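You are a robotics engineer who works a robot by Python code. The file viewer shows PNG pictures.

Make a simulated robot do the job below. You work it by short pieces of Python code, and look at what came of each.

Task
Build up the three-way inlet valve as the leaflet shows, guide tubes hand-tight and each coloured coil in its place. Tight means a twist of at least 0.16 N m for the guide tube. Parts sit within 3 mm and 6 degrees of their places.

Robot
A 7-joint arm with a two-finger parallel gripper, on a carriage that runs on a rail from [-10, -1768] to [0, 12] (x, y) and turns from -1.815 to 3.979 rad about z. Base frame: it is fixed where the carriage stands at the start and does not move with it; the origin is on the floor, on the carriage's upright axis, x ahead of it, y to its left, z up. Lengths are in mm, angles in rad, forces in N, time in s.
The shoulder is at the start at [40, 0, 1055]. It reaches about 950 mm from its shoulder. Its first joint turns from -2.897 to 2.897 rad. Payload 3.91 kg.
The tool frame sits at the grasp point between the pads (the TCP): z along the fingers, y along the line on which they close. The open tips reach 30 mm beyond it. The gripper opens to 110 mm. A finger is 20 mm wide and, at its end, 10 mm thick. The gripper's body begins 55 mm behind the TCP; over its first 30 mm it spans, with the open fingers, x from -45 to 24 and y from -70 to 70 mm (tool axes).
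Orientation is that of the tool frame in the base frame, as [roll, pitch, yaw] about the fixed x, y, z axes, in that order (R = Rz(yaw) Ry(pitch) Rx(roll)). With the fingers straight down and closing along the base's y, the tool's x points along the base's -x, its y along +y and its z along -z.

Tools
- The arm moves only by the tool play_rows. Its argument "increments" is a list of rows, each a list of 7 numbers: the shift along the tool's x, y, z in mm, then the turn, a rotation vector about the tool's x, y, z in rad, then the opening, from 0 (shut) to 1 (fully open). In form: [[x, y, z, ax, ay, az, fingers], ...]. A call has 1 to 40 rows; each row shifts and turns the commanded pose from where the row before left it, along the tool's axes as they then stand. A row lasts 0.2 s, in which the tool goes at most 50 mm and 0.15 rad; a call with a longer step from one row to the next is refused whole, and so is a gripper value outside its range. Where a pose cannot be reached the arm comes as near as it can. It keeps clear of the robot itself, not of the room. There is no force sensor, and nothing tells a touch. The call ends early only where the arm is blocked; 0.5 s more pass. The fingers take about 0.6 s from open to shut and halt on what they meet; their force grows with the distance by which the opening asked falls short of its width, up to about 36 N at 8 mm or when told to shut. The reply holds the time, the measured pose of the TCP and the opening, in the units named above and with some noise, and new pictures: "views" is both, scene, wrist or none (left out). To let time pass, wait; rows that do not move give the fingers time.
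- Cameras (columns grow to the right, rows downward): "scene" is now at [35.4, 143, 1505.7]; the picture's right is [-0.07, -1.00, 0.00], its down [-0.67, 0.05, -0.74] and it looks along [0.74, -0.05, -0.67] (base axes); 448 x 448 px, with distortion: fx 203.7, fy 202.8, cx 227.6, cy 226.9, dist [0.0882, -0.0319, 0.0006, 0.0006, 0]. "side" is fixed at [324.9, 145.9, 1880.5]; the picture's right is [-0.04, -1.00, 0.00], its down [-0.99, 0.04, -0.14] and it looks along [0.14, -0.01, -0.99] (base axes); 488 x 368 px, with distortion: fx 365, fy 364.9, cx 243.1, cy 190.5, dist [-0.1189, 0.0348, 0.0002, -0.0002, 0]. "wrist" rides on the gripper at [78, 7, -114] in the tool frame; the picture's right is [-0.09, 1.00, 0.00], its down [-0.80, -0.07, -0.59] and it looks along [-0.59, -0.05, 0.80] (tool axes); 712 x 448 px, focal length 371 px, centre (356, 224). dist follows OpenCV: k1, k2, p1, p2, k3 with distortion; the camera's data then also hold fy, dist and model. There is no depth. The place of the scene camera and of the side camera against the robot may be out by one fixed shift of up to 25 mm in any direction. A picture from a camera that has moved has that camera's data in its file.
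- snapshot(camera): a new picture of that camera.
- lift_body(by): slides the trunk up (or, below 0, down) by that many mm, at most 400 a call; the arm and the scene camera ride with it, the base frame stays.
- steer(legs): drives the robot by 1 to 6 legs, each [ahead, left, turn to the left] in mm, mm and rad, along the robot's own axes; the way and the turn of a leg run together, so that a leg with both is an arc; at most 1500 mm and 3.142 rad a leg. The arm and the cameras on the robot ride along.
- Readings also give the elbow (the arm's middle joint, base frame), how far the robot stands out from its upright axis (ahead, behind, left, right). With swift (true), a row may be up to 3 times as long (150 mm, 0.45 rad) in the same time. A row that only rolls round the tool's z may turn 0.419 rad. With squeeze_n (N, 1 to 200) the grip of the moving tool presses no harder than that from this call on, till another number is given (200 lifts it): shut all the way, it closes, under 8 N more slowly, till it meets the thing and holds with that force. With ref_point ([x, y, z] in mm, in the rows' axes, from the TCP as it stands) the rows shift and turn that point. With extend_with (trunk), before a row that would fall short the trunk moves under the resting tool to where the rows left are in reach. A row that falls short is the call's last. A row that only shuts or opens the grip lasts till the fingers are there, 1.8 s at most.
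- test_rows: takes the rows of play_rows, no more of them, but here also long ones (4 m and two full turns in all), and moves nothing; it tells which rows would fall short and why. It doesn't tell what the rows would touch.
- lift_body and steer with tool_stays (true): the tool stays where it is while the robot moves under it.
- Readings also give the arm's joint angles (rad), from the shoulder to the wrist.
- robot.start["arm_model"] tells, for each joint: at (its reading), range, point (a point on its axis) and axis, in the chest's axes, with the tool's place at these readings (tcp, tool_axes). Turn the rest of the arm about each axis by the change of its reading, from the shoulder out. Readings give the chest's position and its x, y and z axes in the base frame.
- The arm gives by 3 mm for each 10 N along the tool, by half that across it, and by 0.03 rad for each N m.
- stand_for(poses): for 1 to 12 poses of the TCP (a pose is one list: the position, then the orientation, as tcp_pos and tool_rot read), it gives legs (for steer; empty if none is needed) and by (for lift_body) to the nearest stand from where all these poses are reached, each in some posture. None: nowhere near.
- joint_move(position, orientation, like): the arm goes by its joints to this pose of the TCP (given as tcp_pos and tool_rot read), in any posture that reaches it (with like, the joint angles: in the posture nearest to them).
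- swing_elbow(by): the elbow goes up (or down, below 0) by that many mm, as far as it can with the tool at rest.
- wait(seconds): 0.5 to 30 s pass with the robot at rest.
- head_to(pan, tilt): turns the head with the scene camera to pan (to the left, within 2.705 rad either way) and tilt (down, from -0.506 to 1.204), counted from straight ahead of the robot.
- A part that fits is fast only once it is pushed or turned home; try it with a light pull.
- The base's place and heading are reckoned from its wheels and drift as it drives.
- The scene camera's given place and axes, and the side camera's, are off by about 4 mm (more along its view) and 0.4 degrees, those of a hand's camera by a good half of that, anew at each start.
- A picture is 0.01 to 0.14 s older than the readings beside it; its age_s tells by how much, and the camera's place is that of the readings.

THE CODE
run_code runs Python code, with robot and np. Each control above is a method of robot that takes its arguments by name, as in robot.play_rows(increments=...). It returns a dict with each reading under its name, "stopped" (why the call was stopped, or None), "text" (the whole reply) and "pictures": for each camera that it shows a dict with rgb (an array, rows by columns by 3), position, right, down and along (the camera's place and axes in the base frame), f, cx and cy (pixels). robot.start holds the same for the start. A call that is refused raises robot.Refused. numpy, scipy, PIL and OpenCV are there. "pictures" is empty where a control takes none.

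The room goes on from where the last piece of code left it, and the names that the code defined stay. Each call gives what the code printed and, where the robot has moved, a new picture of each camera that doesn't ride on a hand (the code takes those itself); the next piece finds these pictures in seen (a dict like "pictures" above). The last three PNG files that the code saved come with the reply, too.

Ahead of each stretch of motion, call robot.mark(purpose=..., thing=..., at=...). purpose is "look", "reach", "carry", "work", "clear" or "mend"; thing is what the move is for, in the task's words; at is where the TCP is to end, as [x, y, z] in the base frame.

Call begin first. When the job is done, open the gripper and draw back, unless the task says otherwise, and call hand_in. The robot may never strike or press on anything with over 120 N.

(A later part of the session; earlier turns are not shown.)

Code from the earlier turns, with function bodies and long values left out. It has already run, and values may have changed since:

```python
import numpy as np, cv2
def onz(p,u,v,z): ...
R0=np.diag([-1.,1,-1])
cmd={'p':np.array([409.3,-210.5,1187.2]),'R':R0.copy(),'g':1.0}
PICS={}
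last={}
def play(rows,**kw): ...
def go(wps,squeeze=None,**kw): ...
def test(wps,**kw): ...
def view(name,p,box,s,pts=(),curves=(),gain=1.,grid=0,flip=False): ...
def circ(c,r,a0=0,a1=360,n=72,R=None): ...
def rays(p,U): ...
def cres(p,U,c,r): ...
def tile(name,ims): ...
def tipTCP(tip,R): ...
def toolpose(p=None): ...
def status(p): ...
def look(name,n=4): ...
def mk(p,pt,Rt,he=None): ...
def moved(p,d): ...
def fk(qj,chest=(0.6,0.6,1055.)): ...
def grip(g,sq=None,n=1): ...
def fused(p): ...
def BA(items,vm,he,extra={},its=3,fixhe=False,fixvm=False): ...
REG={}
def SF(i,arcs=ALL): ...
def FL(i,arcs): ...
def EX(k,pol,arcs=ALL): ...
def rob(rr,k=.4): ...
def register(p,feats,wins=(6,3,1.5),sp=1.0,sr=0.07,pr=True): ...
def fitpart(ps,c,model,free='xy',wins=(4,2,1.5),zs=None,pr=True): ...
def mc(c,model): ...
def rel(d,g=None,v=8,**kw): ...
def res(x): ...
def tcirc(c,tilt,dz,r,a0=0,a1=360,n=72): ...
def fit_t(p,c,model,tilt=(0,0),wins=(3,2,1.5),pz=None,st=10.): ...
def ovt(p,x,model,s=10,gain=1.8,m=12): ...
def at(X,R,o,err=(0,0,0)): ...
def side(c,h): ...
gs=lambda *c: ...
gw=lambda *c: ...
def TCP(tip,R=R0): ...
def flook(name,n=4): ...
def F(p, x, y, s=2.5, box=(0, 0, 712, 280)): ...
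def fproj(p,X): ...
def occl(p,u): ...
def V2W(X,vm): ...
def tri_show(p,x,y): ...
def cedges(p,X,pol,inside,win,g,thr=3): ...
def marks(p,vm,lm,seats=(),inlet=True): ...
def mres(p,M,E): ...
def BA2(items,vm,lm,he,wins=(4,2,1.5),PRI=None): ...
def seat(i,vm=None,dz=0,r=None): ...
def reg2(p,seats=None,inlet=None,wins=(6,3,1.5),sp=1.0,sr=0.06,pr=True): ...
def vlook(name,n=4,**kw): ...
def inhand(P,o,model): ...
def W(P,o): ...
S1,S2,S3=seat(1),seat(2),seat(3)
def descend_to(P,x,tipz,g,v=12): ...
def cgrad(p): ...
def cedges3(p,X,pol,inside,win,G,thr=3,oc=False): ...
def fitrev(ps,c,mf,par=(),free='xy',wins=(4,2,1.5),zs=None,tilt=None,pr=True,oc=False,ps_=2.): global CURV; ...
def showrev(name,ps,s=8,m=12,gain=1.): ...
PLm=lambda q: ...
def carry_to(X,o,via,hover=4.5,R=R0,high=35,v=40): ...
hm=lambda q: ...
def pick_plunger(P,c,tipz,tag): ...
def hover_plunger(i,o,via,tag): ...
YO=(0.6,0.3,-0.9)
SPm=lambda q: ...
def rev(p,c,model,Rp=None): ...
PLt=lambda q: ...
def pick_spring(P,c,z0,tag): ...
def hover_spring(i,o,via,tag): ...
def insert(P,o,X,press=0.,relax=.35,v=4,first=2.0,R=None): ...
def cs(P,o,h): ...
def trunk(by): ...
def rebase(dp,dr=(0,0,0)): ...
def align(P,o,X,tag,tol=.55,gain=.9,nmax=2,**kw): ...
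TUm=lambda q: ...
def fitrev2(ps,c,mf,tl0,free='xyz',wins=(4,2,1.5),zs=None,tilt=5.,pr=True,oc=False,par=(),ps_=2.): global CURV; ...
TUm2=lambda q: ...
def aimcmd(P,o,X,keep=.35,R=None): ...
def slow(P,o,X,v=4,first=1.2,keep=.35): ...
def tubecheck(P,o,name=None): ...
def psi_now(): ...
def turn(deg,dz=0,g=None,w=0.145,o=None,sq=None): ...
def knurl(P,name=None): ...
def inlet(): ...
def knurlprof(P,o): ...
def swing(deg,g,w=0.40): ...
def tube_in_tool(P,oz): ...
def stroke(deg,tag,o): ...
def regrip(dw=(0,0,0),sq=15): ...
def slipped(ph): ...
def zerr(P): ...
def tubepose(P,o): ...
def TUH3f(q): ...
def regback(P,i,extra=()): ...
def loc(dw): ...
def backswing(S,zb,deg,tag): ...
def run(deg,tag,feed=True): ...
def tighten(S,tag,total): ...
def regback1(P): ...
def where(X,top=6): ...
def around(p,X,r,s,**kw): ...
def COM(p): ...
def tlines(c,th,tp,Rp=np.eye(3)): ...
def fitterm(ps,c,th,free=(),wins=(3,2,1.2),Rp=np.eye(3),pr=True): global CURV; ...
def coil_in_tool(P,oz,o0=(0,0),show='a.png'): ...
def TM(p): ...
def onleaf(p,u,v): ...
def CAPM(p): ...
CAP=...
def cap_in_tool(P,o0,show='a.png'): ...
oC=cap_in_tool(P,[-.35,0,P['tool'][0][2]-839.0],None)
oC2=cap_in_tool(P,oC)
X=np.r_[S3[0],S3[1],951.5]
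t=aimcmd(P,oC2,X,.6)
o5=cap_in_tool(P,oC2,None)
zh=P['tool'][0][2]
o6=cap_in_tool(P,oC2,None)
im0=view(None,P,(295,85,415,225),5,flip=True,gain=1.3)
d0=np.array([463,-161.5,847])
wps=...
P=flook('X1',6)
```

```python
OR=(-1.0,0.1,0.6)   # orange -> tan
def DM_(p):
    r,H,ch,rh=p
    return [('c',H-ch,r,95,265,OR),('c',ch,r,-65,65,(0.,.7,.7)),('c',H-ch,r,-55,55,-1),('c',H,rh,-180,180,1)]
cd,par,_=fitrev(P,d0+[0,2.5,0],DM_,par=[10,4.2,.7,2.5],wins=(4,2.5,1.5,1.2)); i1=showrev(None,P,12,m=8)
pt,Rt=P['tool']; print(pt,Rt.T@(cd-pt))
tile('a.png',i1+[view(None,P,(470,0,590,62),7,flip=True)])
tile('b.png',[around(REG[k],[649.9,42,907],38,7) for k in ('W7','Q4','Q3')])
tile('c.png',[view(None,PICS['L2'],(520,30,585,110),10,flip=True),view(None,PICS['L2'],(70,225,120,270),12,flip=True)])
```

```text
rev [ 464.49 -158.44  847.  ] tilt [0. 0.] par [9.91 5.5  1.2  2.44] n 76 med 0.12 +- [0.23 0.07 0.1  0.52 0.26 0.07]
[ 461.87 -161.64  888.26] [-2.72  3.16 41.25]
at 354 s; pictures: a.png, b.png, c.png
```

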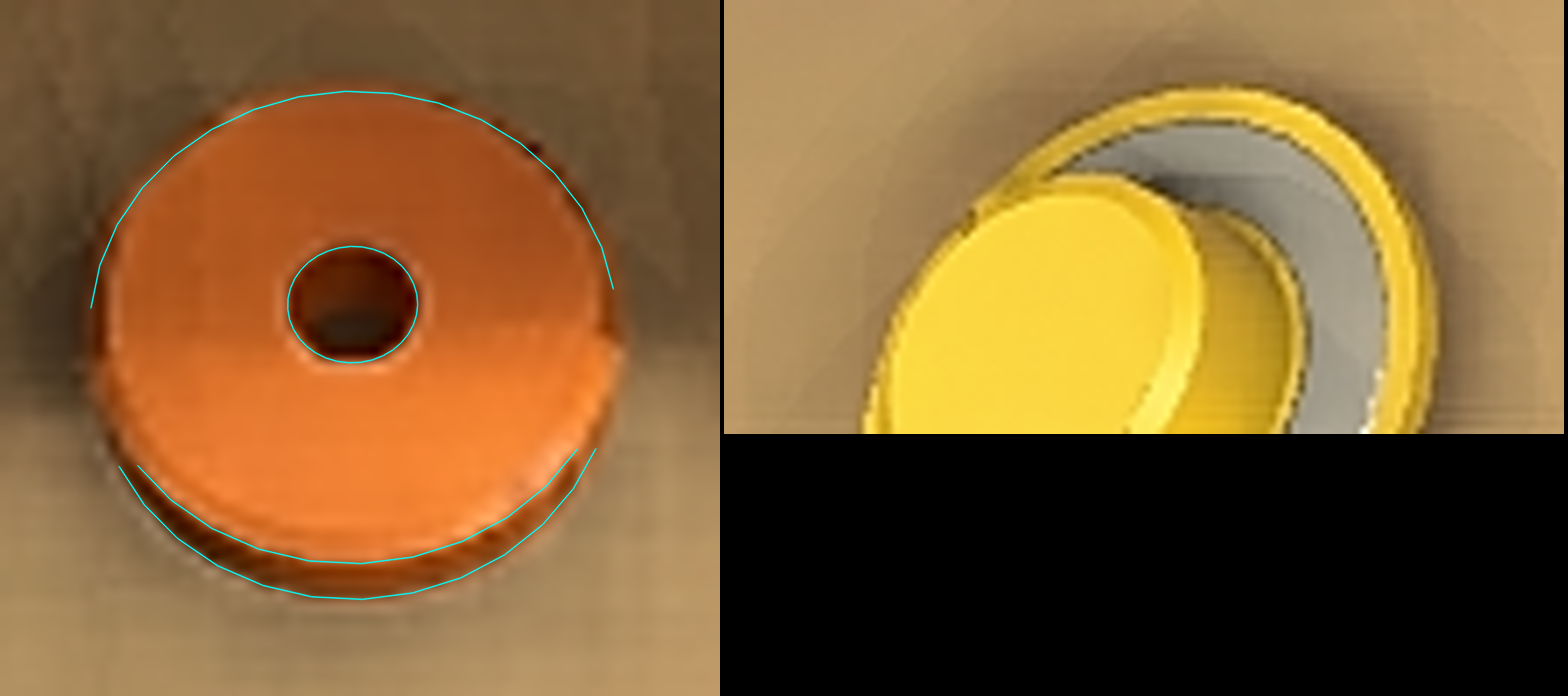

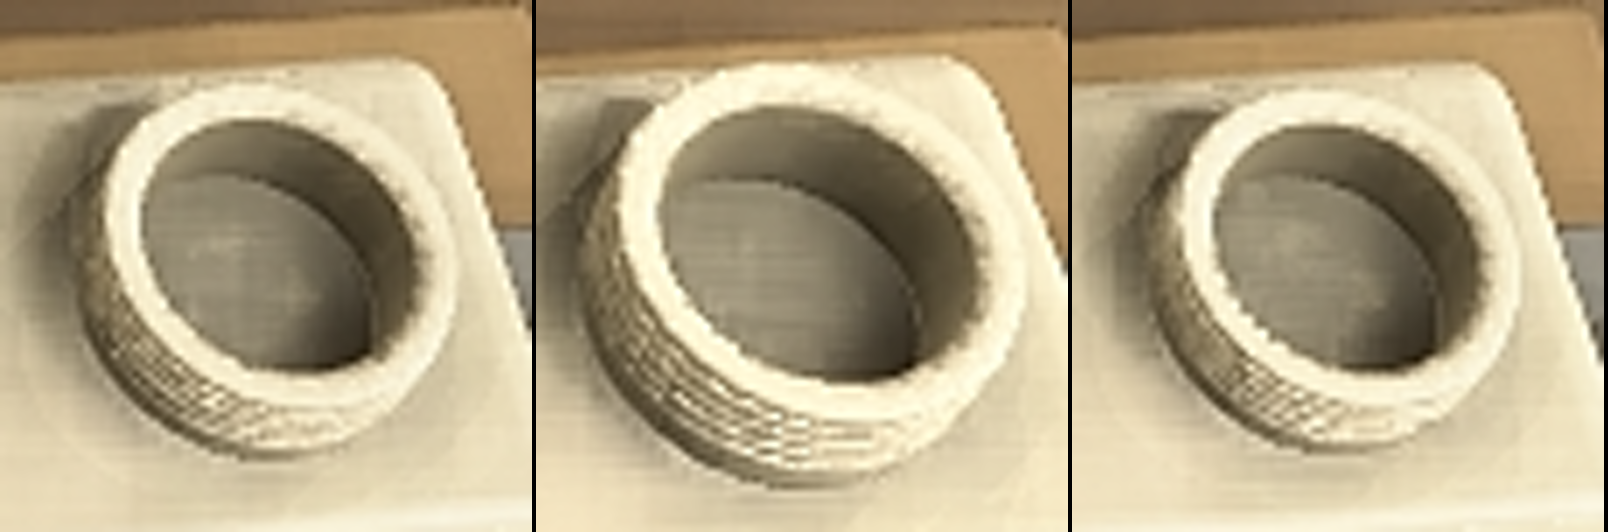

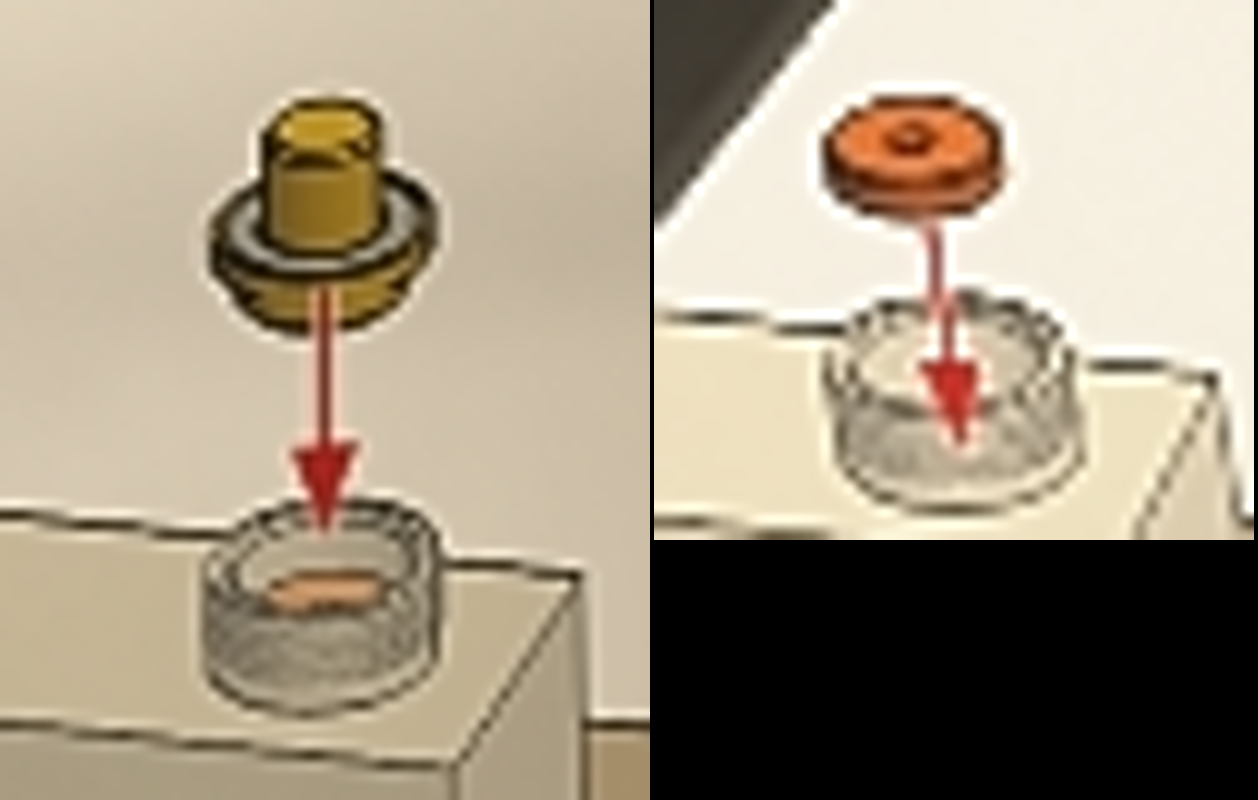

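```python
DISC=DM_([9.95,5.1,.95,2.45])
cd,_,_=fitrev(P,np.r_[cd[:2],846.8],DISC,wins=(2,1.5))
e=P['tool'][0]-cmd['p']
go([(np.r_[cd[0]-e[0]*.6,cd[1]-e[1]*.6,886],None,.29),(np.r_[cd[0]-e[0]*.6,cd[1]-e[1]*.6,879.9],None,.27,3)],v=5,blend=2)
P=flook('X2',6)
c,_,_=fitrev(P,cd,DISC,wins=(4,2.5,1.5)); i1=showrev(None,P,9,m=28); pt,Rt=P['tool']; print(pt,Rt.T@(c-pt))
c_,_,_=fitrev([REG['X1'],P],cd,DISC,free='xyz',wins=(3,2,1.5))
c_,_,_=fitrev(P,c,DISC,free='xyz',wins=(1.5,1.2))
tile('a.png',i1)
```

```text
rev [ 464.74 -158.45  846.8 ] tilt [0. 0.] par [] n 77 med 0.12 +- [0.06 0.07]
t 355.7 tcp [ 464.1 -158.2  878.6] err [-1.32  0.17 -1.3 ] rot err deg [0.15 0.11 0.15] grip 29.5 q [-0.133, 0.6, -0.602, 2.026, 0.534, 0.677, -0.819] elbow [279.4, 12.5, 1343.5] chest 1049.8  
  fused-cmd [-0.14  0.04 -0.29] [0.05 0.13 0.15]
  rev [ 464.92 -158.34  846.8 ] tilt [0. 0.] par [] n 77 med 0.15 +- [0.06 0.07]
[ 465.29 -158.33  879.61] [ 0.29 -0.04 32.81]
  rev [ 464.81 -158.39  846.85] tilt [0. 0.] par [] n 153 med 0.20 +- [0.34 0.05 0.67]
  rev [ 464.68 -158.33  847.28] tilt [0. 0.] par [] n 75 med 0.13 +- [0.46 0.08 0.89]
at 356 s; pictures: scene, side, a.png
```

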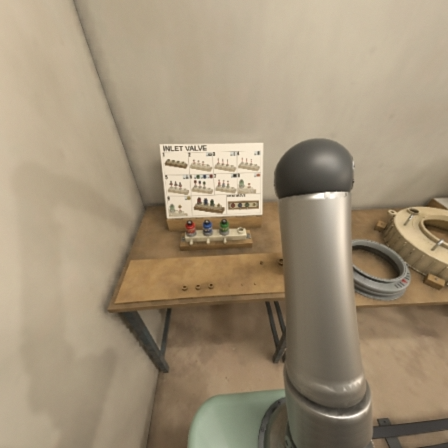

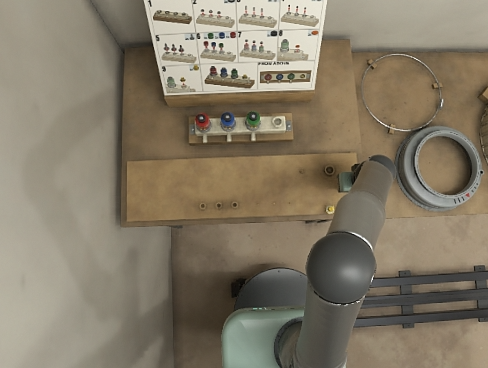

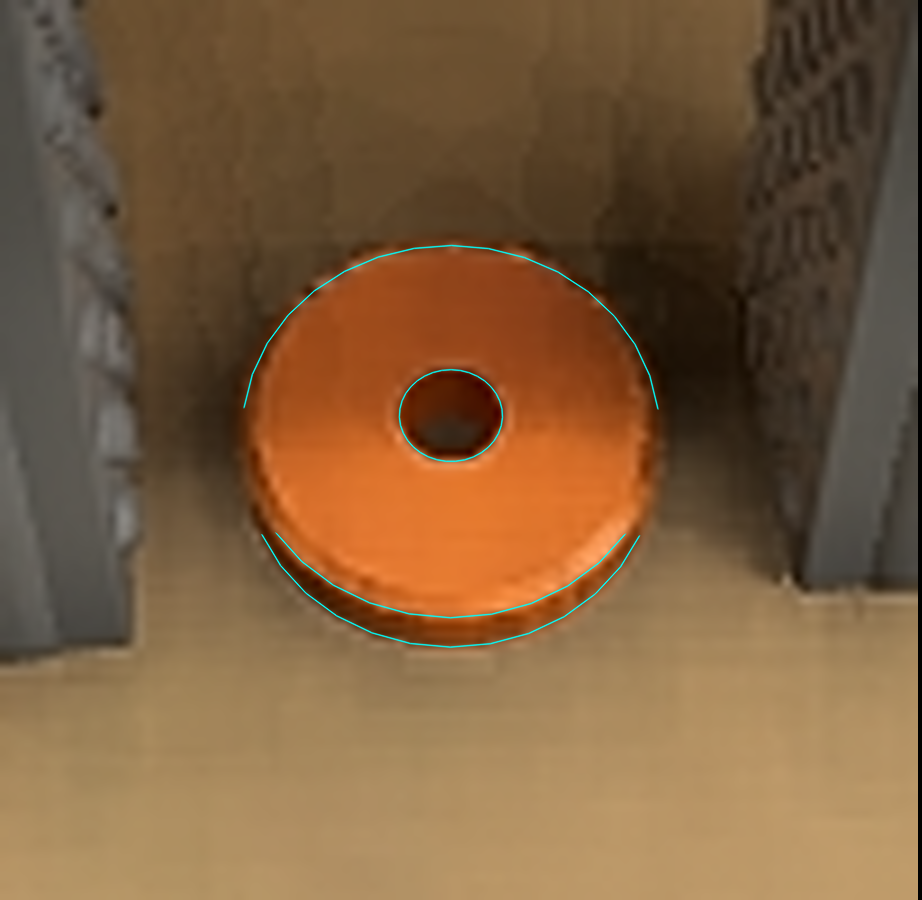

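```python
play([[0,0,.9,0,0,0,.23],[0,0,0,0,0,0,0]],squeeze_n=10)
P=flook('X3',6)
def disc_in_tool(P,o0,show='a.png',s=9):
    pt,Rt=P['tool']
    c,_,tl=fitrev(P,pt+Rt@np.array(o0),DISC,wins=(3,2,1.5),tilt=10); ims=showrev(None,P,s,m=24)
    c2_,_,_=fitrev(P,c,DISC,wins=(2,1.5),pr=False)
    o=Rt.T@(c2_-pt); print('  in tool',o,'with tilt',Rt.T@(c-pt))
    if show: tile(show,ims)
    return o
oD=disc_in_tool(P,[.3,0,P['tool'][0][2]-846.8])
```

```text
t 356.9 tcp [ 465.7 -158.2  877.5] err [ 0.28  0.17 -1.5 ] rot err deg [0.03 0.06 0.15] grip 19.3 q [-0.131, 0.6, -0.6, 2.028, 0.538, 0.674, -0.822] elbow [279.3, 10.5, 1345.3] chest 1049.8  
  fused-cmd [-0.33  0.15 -0.1 ] [0.04 0.06 0.12]
  rev [ 464.93 -158.19  846.8 ] tilt [-2.21 -0.34] par [] n 76 med 0.13 +- [0.11 0.15 1.22 1.79]
  in tool [ 0.31  0.03 32.1 ] with tilt [ 0.13  0.01 32.1 ]
at 357 s; pictures: scene, side, a.png
```

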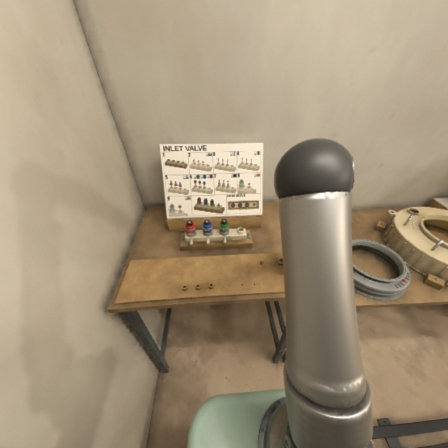

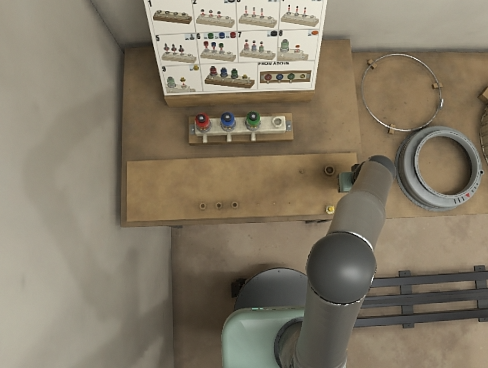

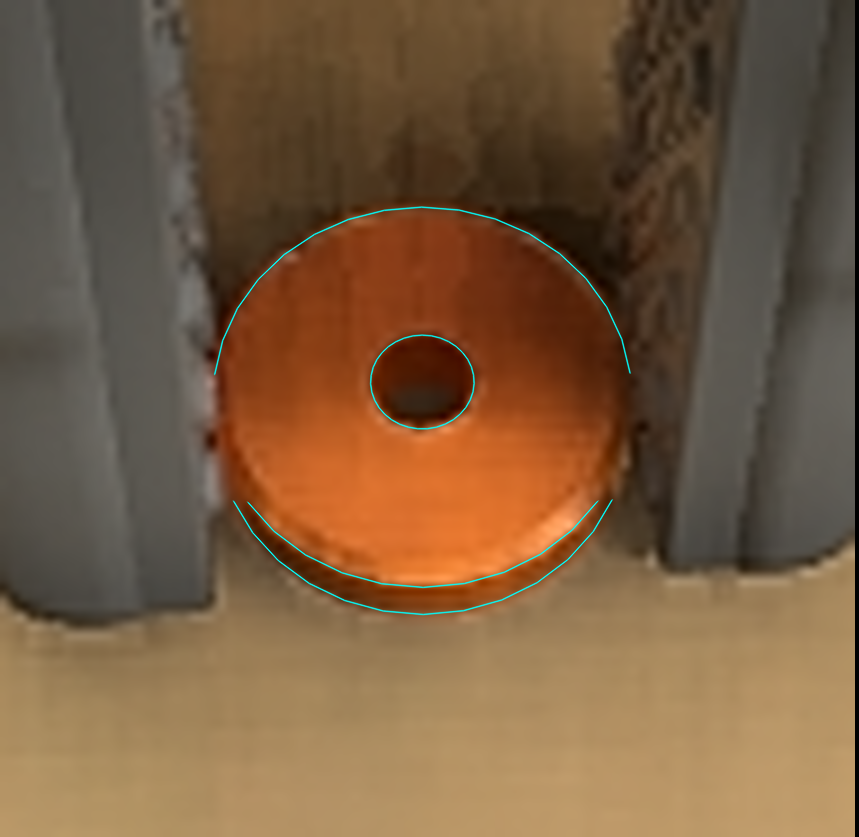

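```python
IN=inlet(); print(IN)
X=np.r_[IN[:2],918.]
robot.mark(purpose='carry',thing='orange flow disc',at=[float(v) for v in at([X[0],X[1],910],R0,oD)])
go([(cmd['p']+[0,0,45],None,0),(at([600,-13,950],R0,oD),R0,0),(at([X[0],X[1],950],R0,oD),R0,0),(at([X[0],X[1],927],R0,oD),R0,0,10),(at(X,R0,oD),R0,0,4)],blend=30)
P=vlook('X4',6,inlet=False); oD2=disc_in_tool(P,oD); print('off',W(P,oD2)-X)
view('b.png',P,(310,80,400,190),8,flip=True,curves=[fproj(P,circ(IN[:3],IN[3],120,240)),fproj(P,circ(IN[:3],13.5,100,260))])
view('c.png',P,(0,0,712,280),2,flip=True);
```

```text
[649.89  41.95 910.47  10.47]
t 360.2 tcp [649.9  42.3 948.5] err [-0.3   0.38 -1.6 ] rot err deg [0.15 0.11 0.15] grip 19.3 q [-0.435, 0.819, -0.611, 1.372, 0.49, 1.107, -0.25] elbow [318.8, 106.4, 1288.1] chest 1050.0  
  reg d [-0.35  0.01 -0.11  0.    0.   -0.01] n 61 med 0.12 tool [649.33  42.07 949.01] -cmd [-0.87  0.16 -1.08] rot-cmd [0.09 0.17 0.11]
  rev [648.7   41.79 916.92] tilt [-5.44 -5.42] par [] n 69 med 0.21 +- [0.18 0.09 2.1  0.65]
  in tool [ 0.99  0.02 32.1 ] with tilt [ 0.53 -0.34 32.1 ]
off [-1.64  0.19 -1.08]
at 360 s; pictures: scene, side, a.png, b.png, c.png
```

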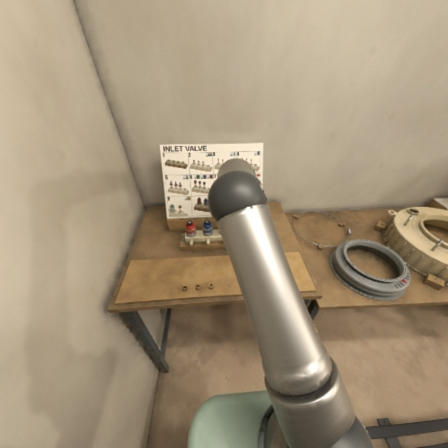

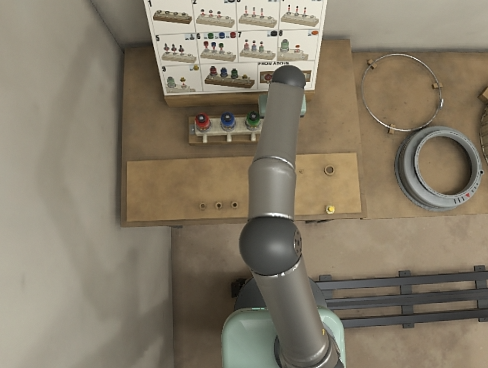

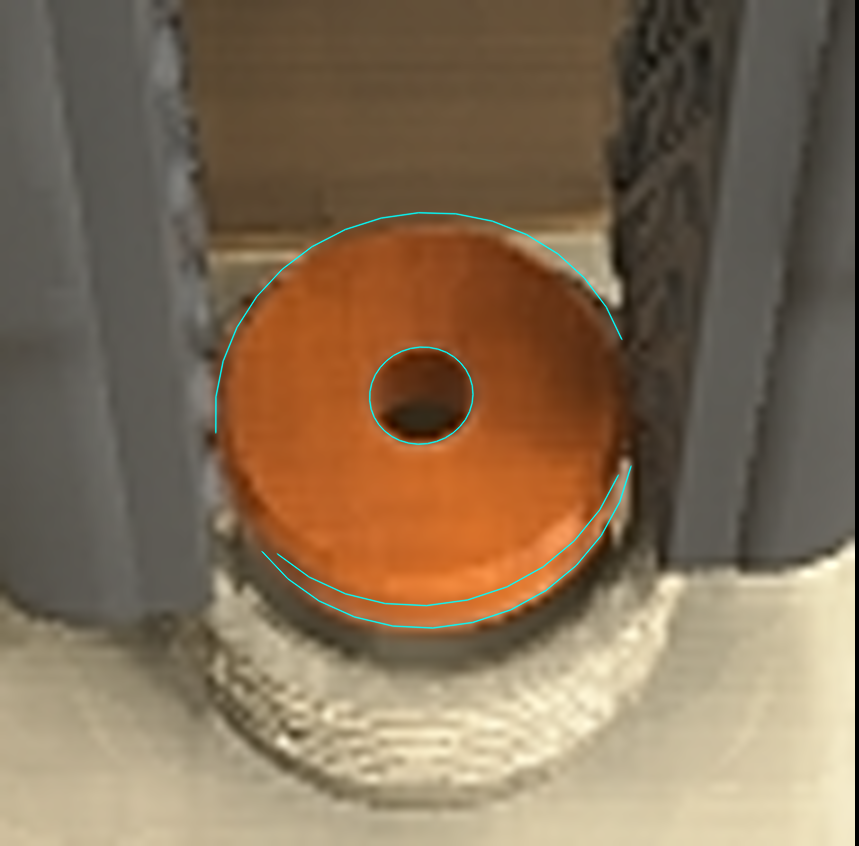

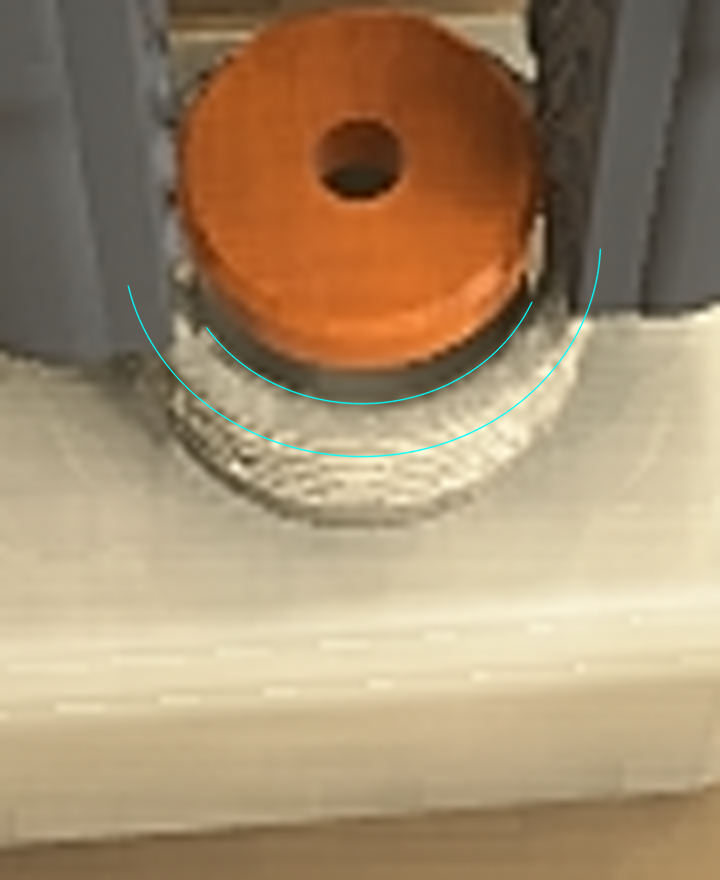

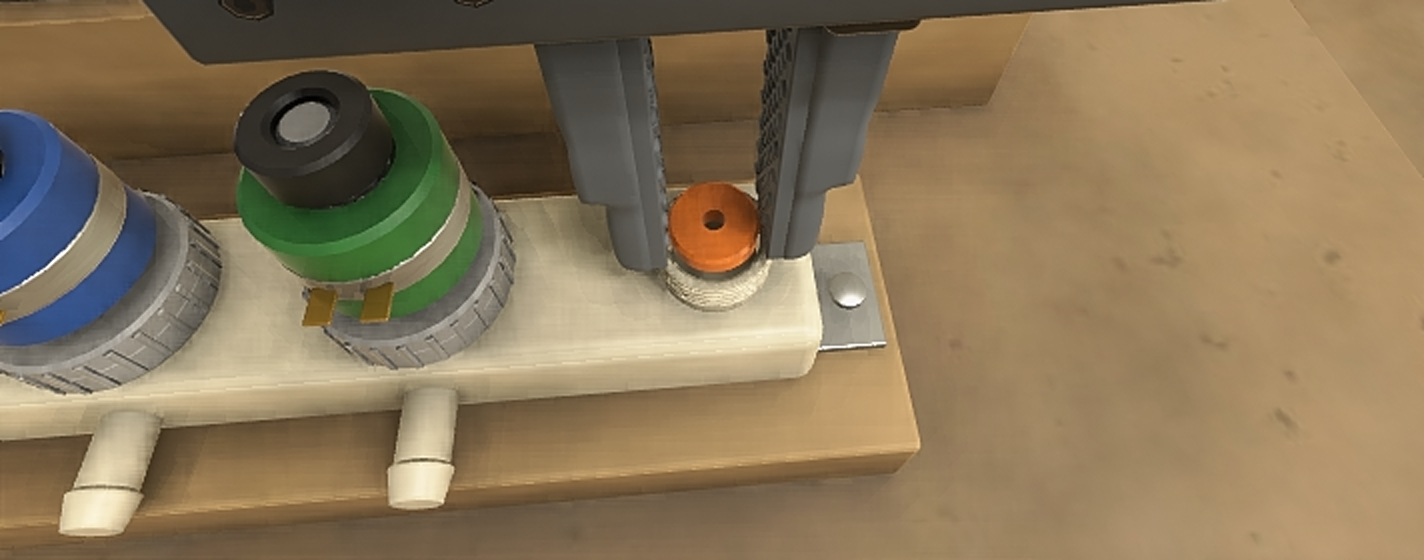

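```python
tile('a.png',[view(None,REG[k],(322,130,388,200),10,flip=True) for k in ('X3','X4')])
OM=(-.75,.35,.75)
def DM2(p):
    r,H,ch,rh=p
    return [('c',H-ch,r,115,245,OM),('c',ch,r,-50,50,OM),('c',H,rh,-180,180,1),('c',H,r-ch,-50,50,0)]
_,parD,_=fitrev([REG['X1'],REG['X2']],cd,DM2,par=[9.95,5.1,.95,2.45],wins=(1.5,1.2))
D2=DM2(parD)
for k in ('X3','X4'):
    p=REG[k]; pt,Rt=p['tool']
    c,_,tl=fitrev(p,pt+Rt@np.array([.6,0,32.1]),D2[:3],free='xyz',wins=(2,1.5,1.2)); print(k,Rt.T@(c-pt))
    c,_,tl=fitrev(p,pt+Rt@np.array([.6,0,32.1]),D2[:3],wins=(2,1.5,1.2),tilt=10); print(k,Rt.T@(c-pt))
showrev('b.png',p,12)
```

```text
rev [ 464.96 -158.42  846.8 ] tilt [0. 0.] par [9.88 4.97 0.6  2.45] n 136 med 0.19 +- [0.19 0.06 0.24 0.42 0.29 0.05]
  rev [ 464.97 -158.19  846.54] tilt [0. 0.] par [] n 59 med 0.17 +- [0.64 0.1  1.21]
X3 [ 0.08  0.01 32.36]
  rev [ 464.62 -158.02  846.8 ] tilt [2.58 1.98] par [] n 58 med 0.17 +- [0.14 0.17 1.67 2.1 ]
X3 [ 0.44  0.18 32.1 ]
  rev [650.05  42.03 913.56] tilt [0. 0.] par [] n 56 med 0.17 +- [0.7 0.1 1.3]
X4 [-0.82 -0.1  35.46]
  rev [648.15  42.31 916.92] tilt [1.45 1.52] par [] n 58 med 0.23 +- [0.15 0.15 1.95 1.84]
X4 [ 1.08  0.19 32.1 ]
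at 360 s; pictures: a.png, b.png
```

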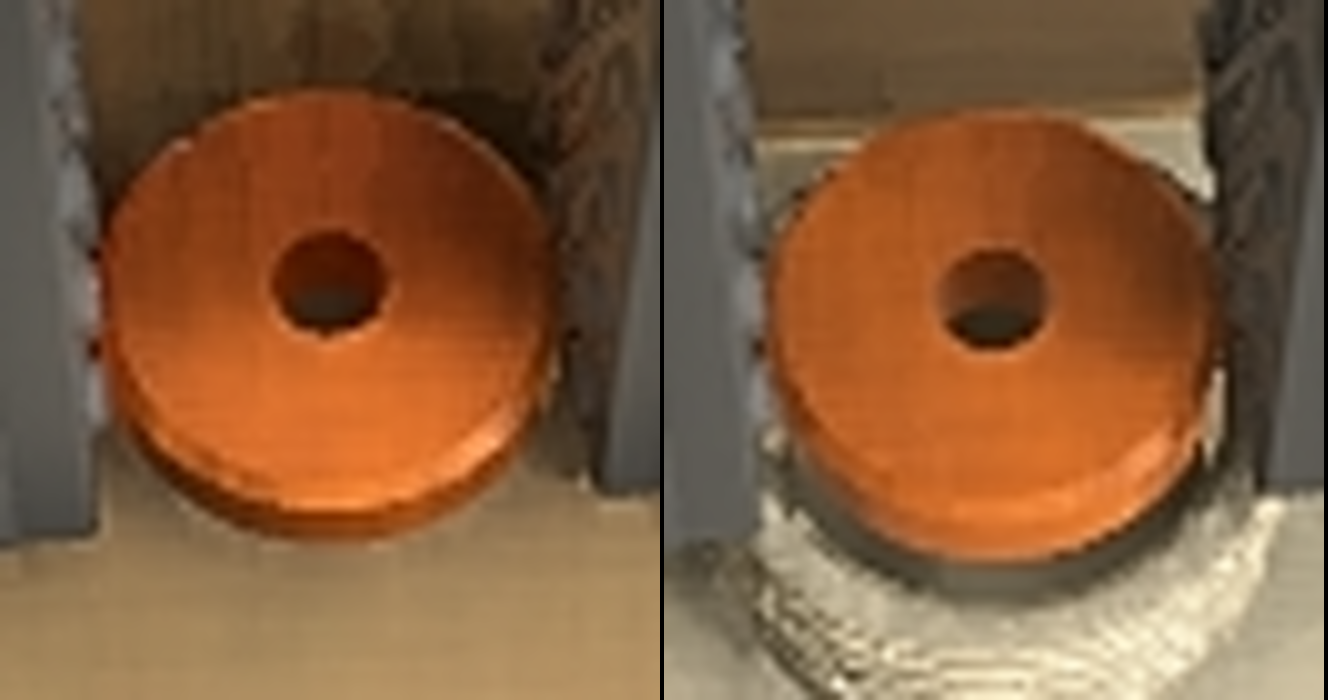

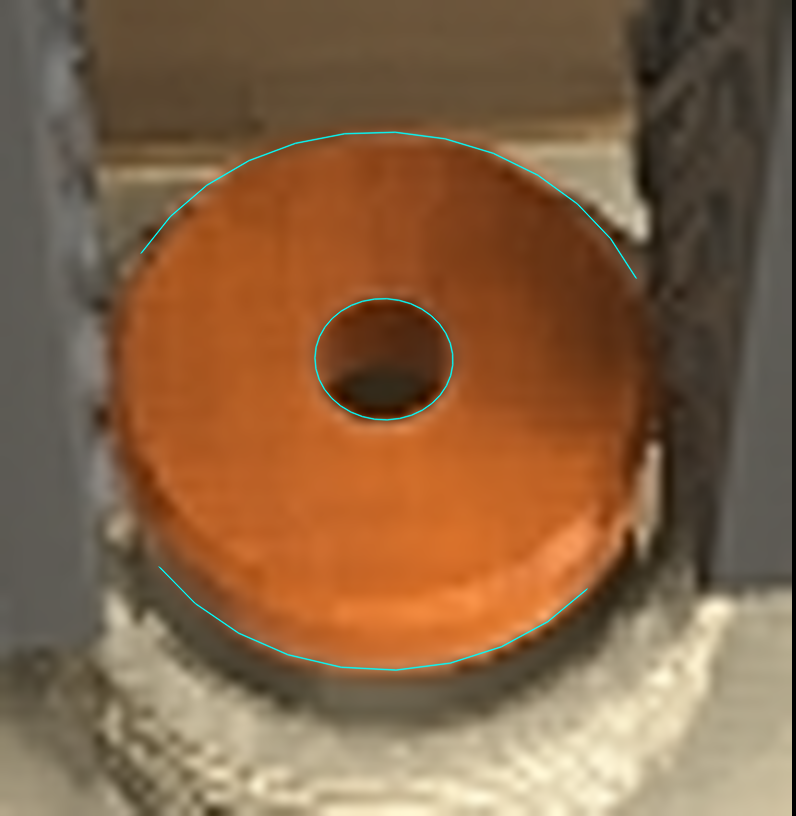

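```python
oD3=np.array([.45,0,33.1]); X=np.r_[IN[:2],909.4]
print(W(P,oD3))
t=aimcmd(P,oD3,X,.6); print(t-cmd['p'])
go([(np.r_[t[:2],cmd['p'][2]-1.5],None,0,2),(t,None,0,2)],blend=.8)
P=vlook('X5',6,inlet=False); pt,Rt=P['tool']
c,_,tl=fitrev(P,pt+Rt@oD3,D2[:3],wins=(2,1.5,1.2),tilt=10); print(Rt.T@(c-pt),c-X)
tile('a.png',[view(None,REG[k],(318,110,392,200),9,flip=True,curves=[fproj(REG[k],circ(IN[:3],IN[3],120,240))]) for k in ('X4','X5')])
```

```text
[648.78  42.13 915.91]
[ 0.72  0.01 -6.87]
t 361.3 tcp [651.2  40.9 942.4] err [ 0.29 -1.02 -0.83] rot err deg [0.15 0.06 0.26] grip 19.3 q [-0.429, 0.829, -0.606, 1.372, 0.494, 1.094, -0.255] elbow [324.2, 105.1, 1281.8] chest 1050.0  
  reg d [-0.4   0.16 -0.38  0.    0.   -0.02] n 60 med 0.11 tool [650.73  41.03 942.23] -cmd [-0.18 -0.89 -1.  ] rot-cmd [0.11 0.07 0.16]
  rev [650.12  41.37 909.13] tilt [1.19 2.56] par [] n 50 med 0.15 +- [0.13 0.18 1.71 2.22]
[ 0.57  0.27 33.1 ] [ 0.23 -0.58 -0.27]
at 361 s; pictures: scene, side, a.png
```

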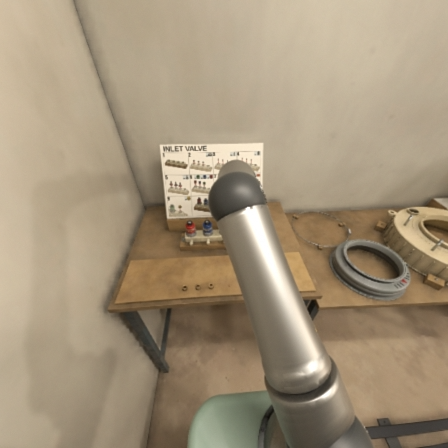

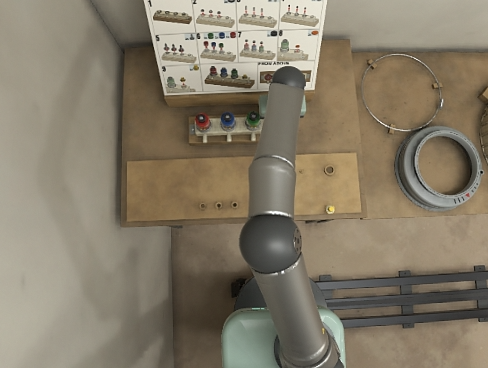

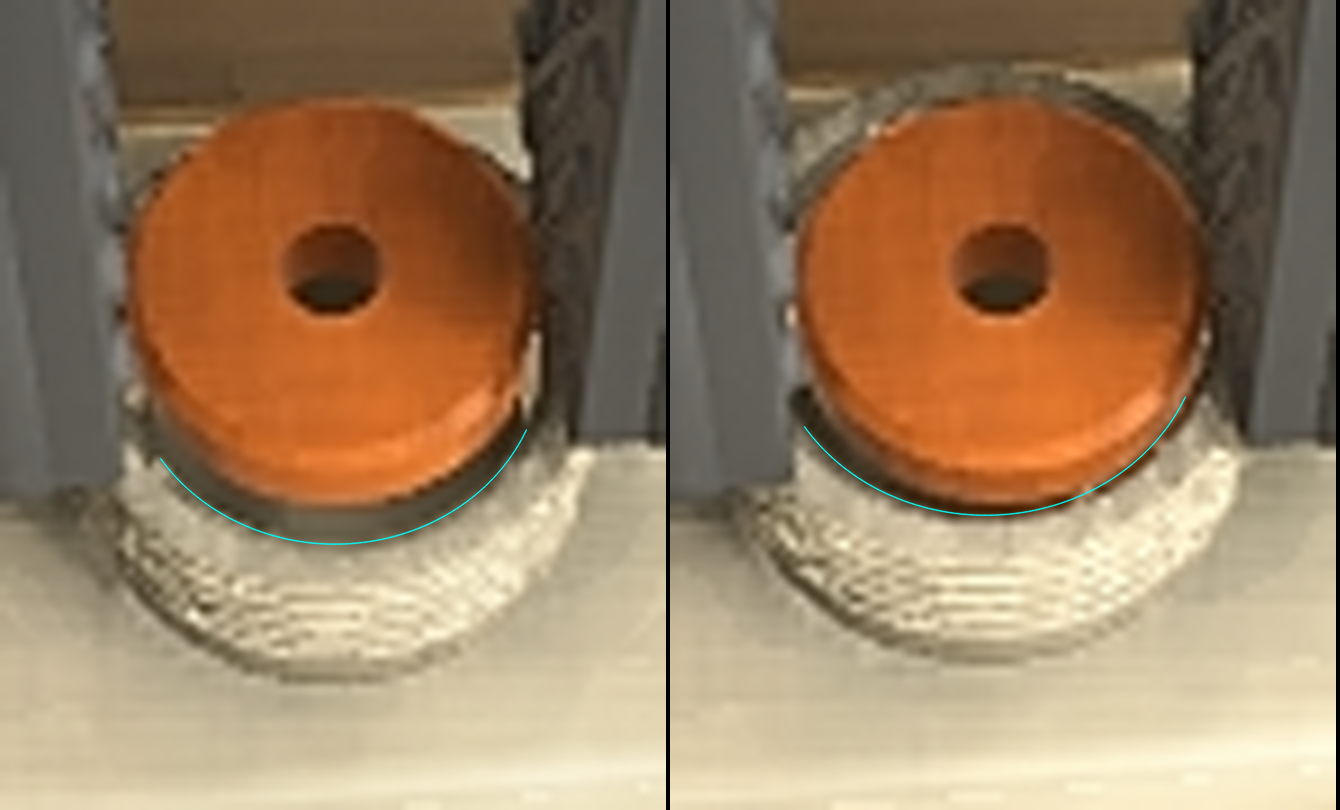

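```python
rel([-.1,.6,-1.2],v=1.5)
P=vlook('X6',6,inlet=False); pt,Rt=P['tool']
c,_,tl=fitrev(P,pt+Rt@oD3,D2[:3],wins=(2,1.5,1.2),tilt=10); print(Rt.T@(c-pt),c-X)
im=[view(None,P,(318,110,392,200),9,flip=True,curves=[fproj(P,circ(IN[:3],IN[3],120,240))])]
if np.hypot(*(c-X)[:2])<.75 and abs(tl).max()<6:
    robot.mark(purpose='clear',thing='orange flow disc',at=[650,42,941])
    grip(.24,n=2)
    P=vlook('X7',6,inlet=False); im.append(view(None,P,(318,110,392,200),9,flip=True))
tile('a.png',im)
```

```text
t 361.5 tcp [651.2  40.9 942.4] err [ 0.39 -1.62  0.37] rot err deg [0.15 0.06 0.15] grip 19.3 q [-0.429, 0.829, -0.606, 1.372, 0.494, 1.094, -0.255] elbow [324.2, 105.1, 1281.8] chest 1050.0  
  reg d [-0.39  0.07 -0.15  0.    0.   -0.01] n 60 med 0.11 tool [650.72  41.05 942.28] -cmd [-0.09 -1.47  0.25] rot-cmd [0.11 0.07 0.13]
  rev [650.1   41.34 909.18] tilt [1.35 2.09] par [] n 49 med 0.20 +- [0.13 0.17 1.62 2.19]
[ 0.58  0.23 33.1 ] [ 0.22 -0.61 -0.22]
t 362.3 tcp [651.2  41.  942.4] err [ 0.39 -1.52  0.37] rot err deg [0.21 0.   0.15] grip 26.4 q [-0.429, 0.829, -0.606, 1.372, 0.496, 1.093, -0.255] elbow [324.2, 105.1, 1281.8] chest 1050.0  
  reg d [-0.56 -0.09 -0.23  0.    0.    0.  ] n 60 med 0.14 tool [650.69  41.05 942.18] -cmd [-0.12 -1.47  0.15] rot-cmd [0.17 0.02 0.12]
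at 362 s; pictures: scene, side, a.png
```

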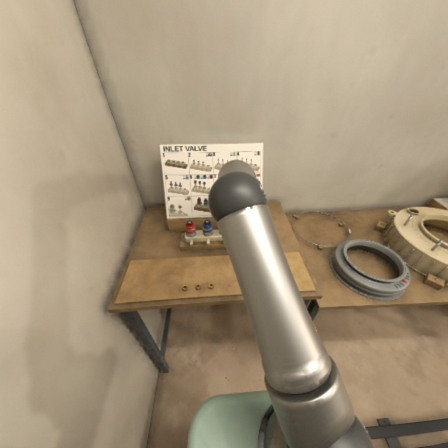

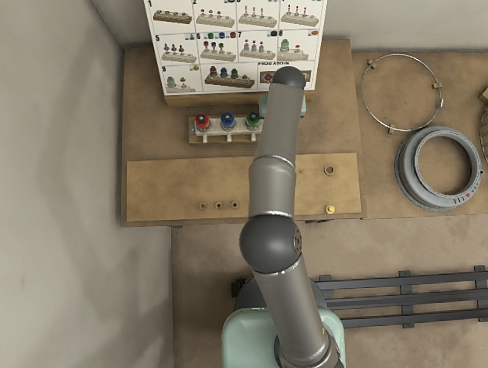

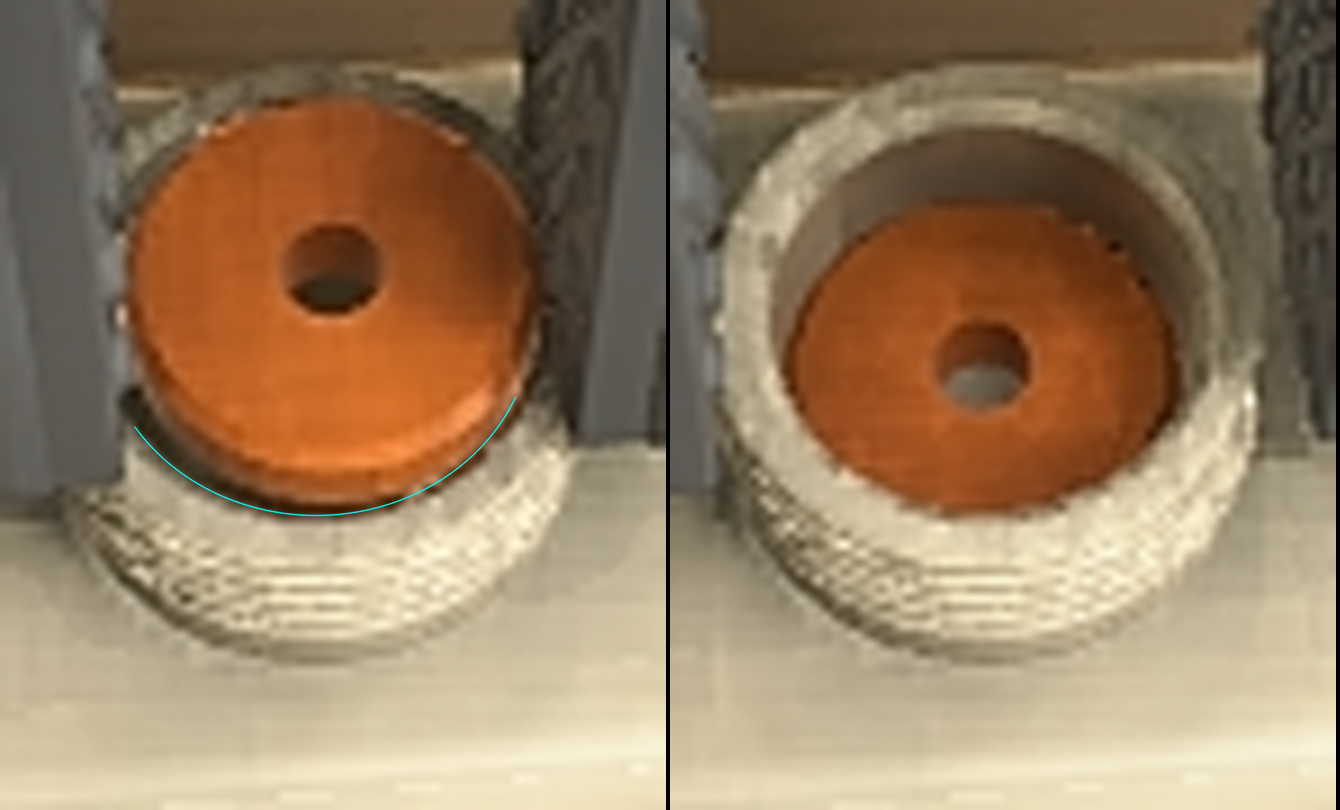

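```python
M=[('c',4.4,9.9,95,265,OM),('c',4.97,2.45,-180,180,1)]
c,_,tl=fitrev(P,np.r_[IN[:2],899.6],M,free='z',wins=(3,2,1.5),tilt=10); i1=showrev(None,P,9,m=14)
c,_,tl=fitrev(P,np.r_[IN[:2],899.6],M,free='xy',wins=(3,2,1.5),tilt=10)
def SM(p):
    rf,zf,rk,zk,rg=p
    return [('c',zf,rf,100,260,YO),('c',zk,rk,100,260,0),('c',zf+.6,rg,70,290,0)]
q=REG['X1']
print(onz(*F(q,385,461,2),857),onz(*F(q,447,520,2),857),onz(*F(q,333,525,2),870))
tile('a.png',i1+[view(None,REG[k],(470,0,610,70),5,flip=True) for k in ('X1',)])
s=robot.snapshot(camera='side')['pictures']['side']; s2=robot.snapshot(camera='scene')['pictures']['scene']
tile('b.png',[view(None,s,(318,197,342,221),20),view(None,s2,(278,274,302,298),20),view(None,REG['U1'],(0,160,40,230),7,flip=True)])
```

```text
rev [649.89  41.95 899.54] tilt [ 2.37 -2.7 ] par [] n 52 med 0.20 +- [0.24 1.64 1.11]
  rev [649.85  42.38 899.6 ] tilt [2.51 2.48] par [] n 52 med 0.14 +- [0.12 0.16 1.64 2.22]
[419.5 -98.6 857. ] [ 409.04 -110.91  857.  ] [407.78 -97.18 870.  ]
at 362 s; pictures: a.png, b.png
```

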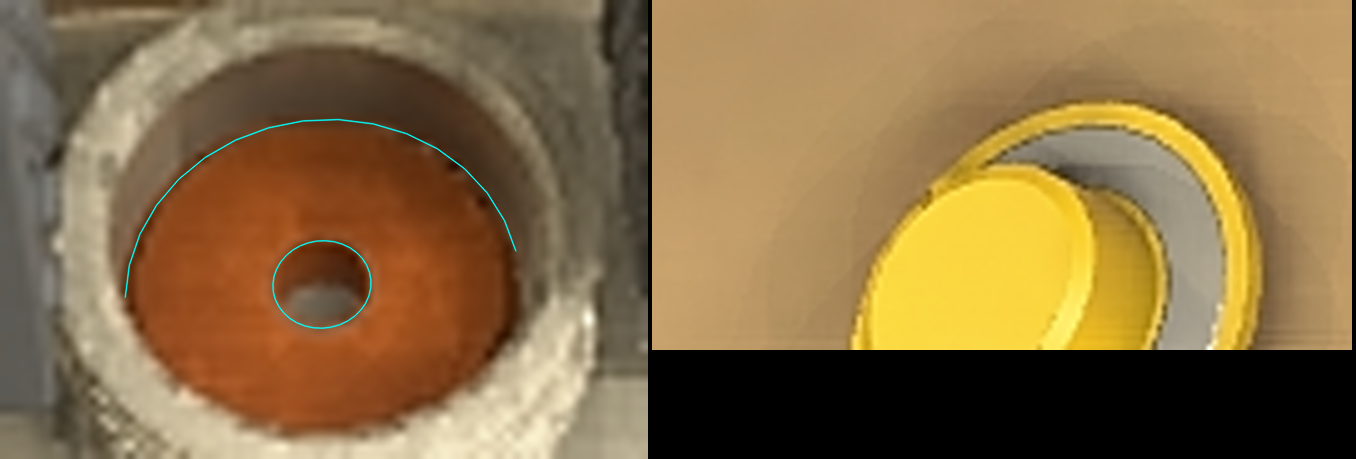

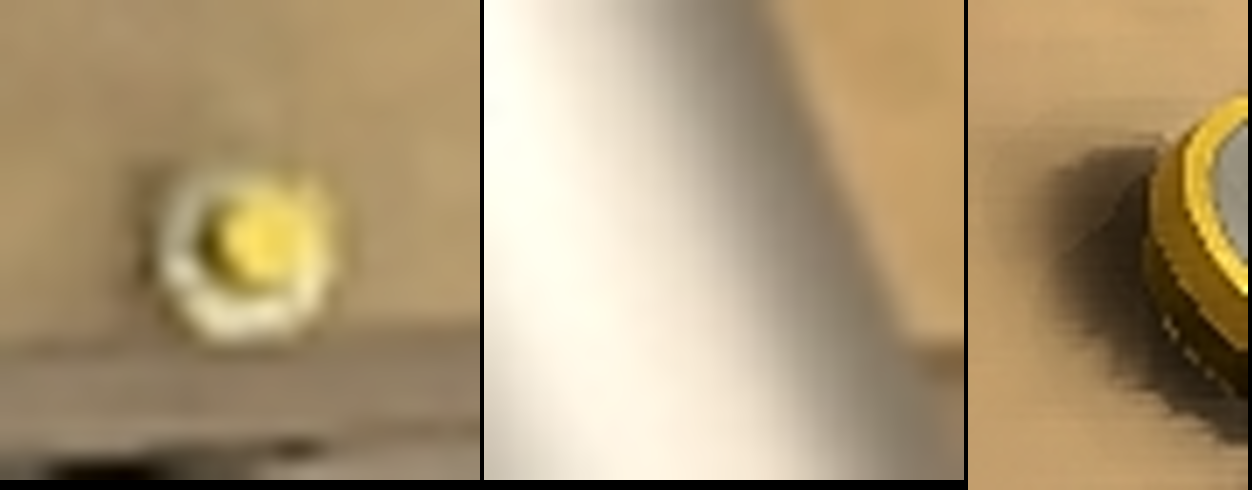

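```python
y0=np.array([407,-98.3,846.8])
wps=[(np.r_[cmd['p'][:2],975],None,.26),(TCP([y0[0]+15,y0[1]+9,930]),R0,.33),(TCP([y0[0],y0[1],892]),R0,.33),(TCP([y0[0],y0[1],867]),R0,.33,9)]
test(wps)
robot.mark(purpose='reach',thing='yellow strainer',at=[407,-98,892])
go(wps)
P=flook('Y1',6)
tile('a.png',[around(P,y0+[0,0,12],52,8)]); view('c.png',P,(0,0,712,280),2,flip=True);
```

```text
13 every row is in reach
t 365.3 tcp [407.6 -99.3 895.9] err [ 0.6 -1.  -1.1] rot err deg [-0.09  0.17  0.21] grip 36.6 q [-0.319, 0.433, -0.663, 2.258, 0.476, 0.59, -0.707] elbow [224.6, 36.2, 1380.9] chest 1048.2  
  fused-cmd [ 0.63 -0.43 -1.35] [-0.1   0.16  0.18]
at 365 s; pictures: scene, side, a.png, c.png
```

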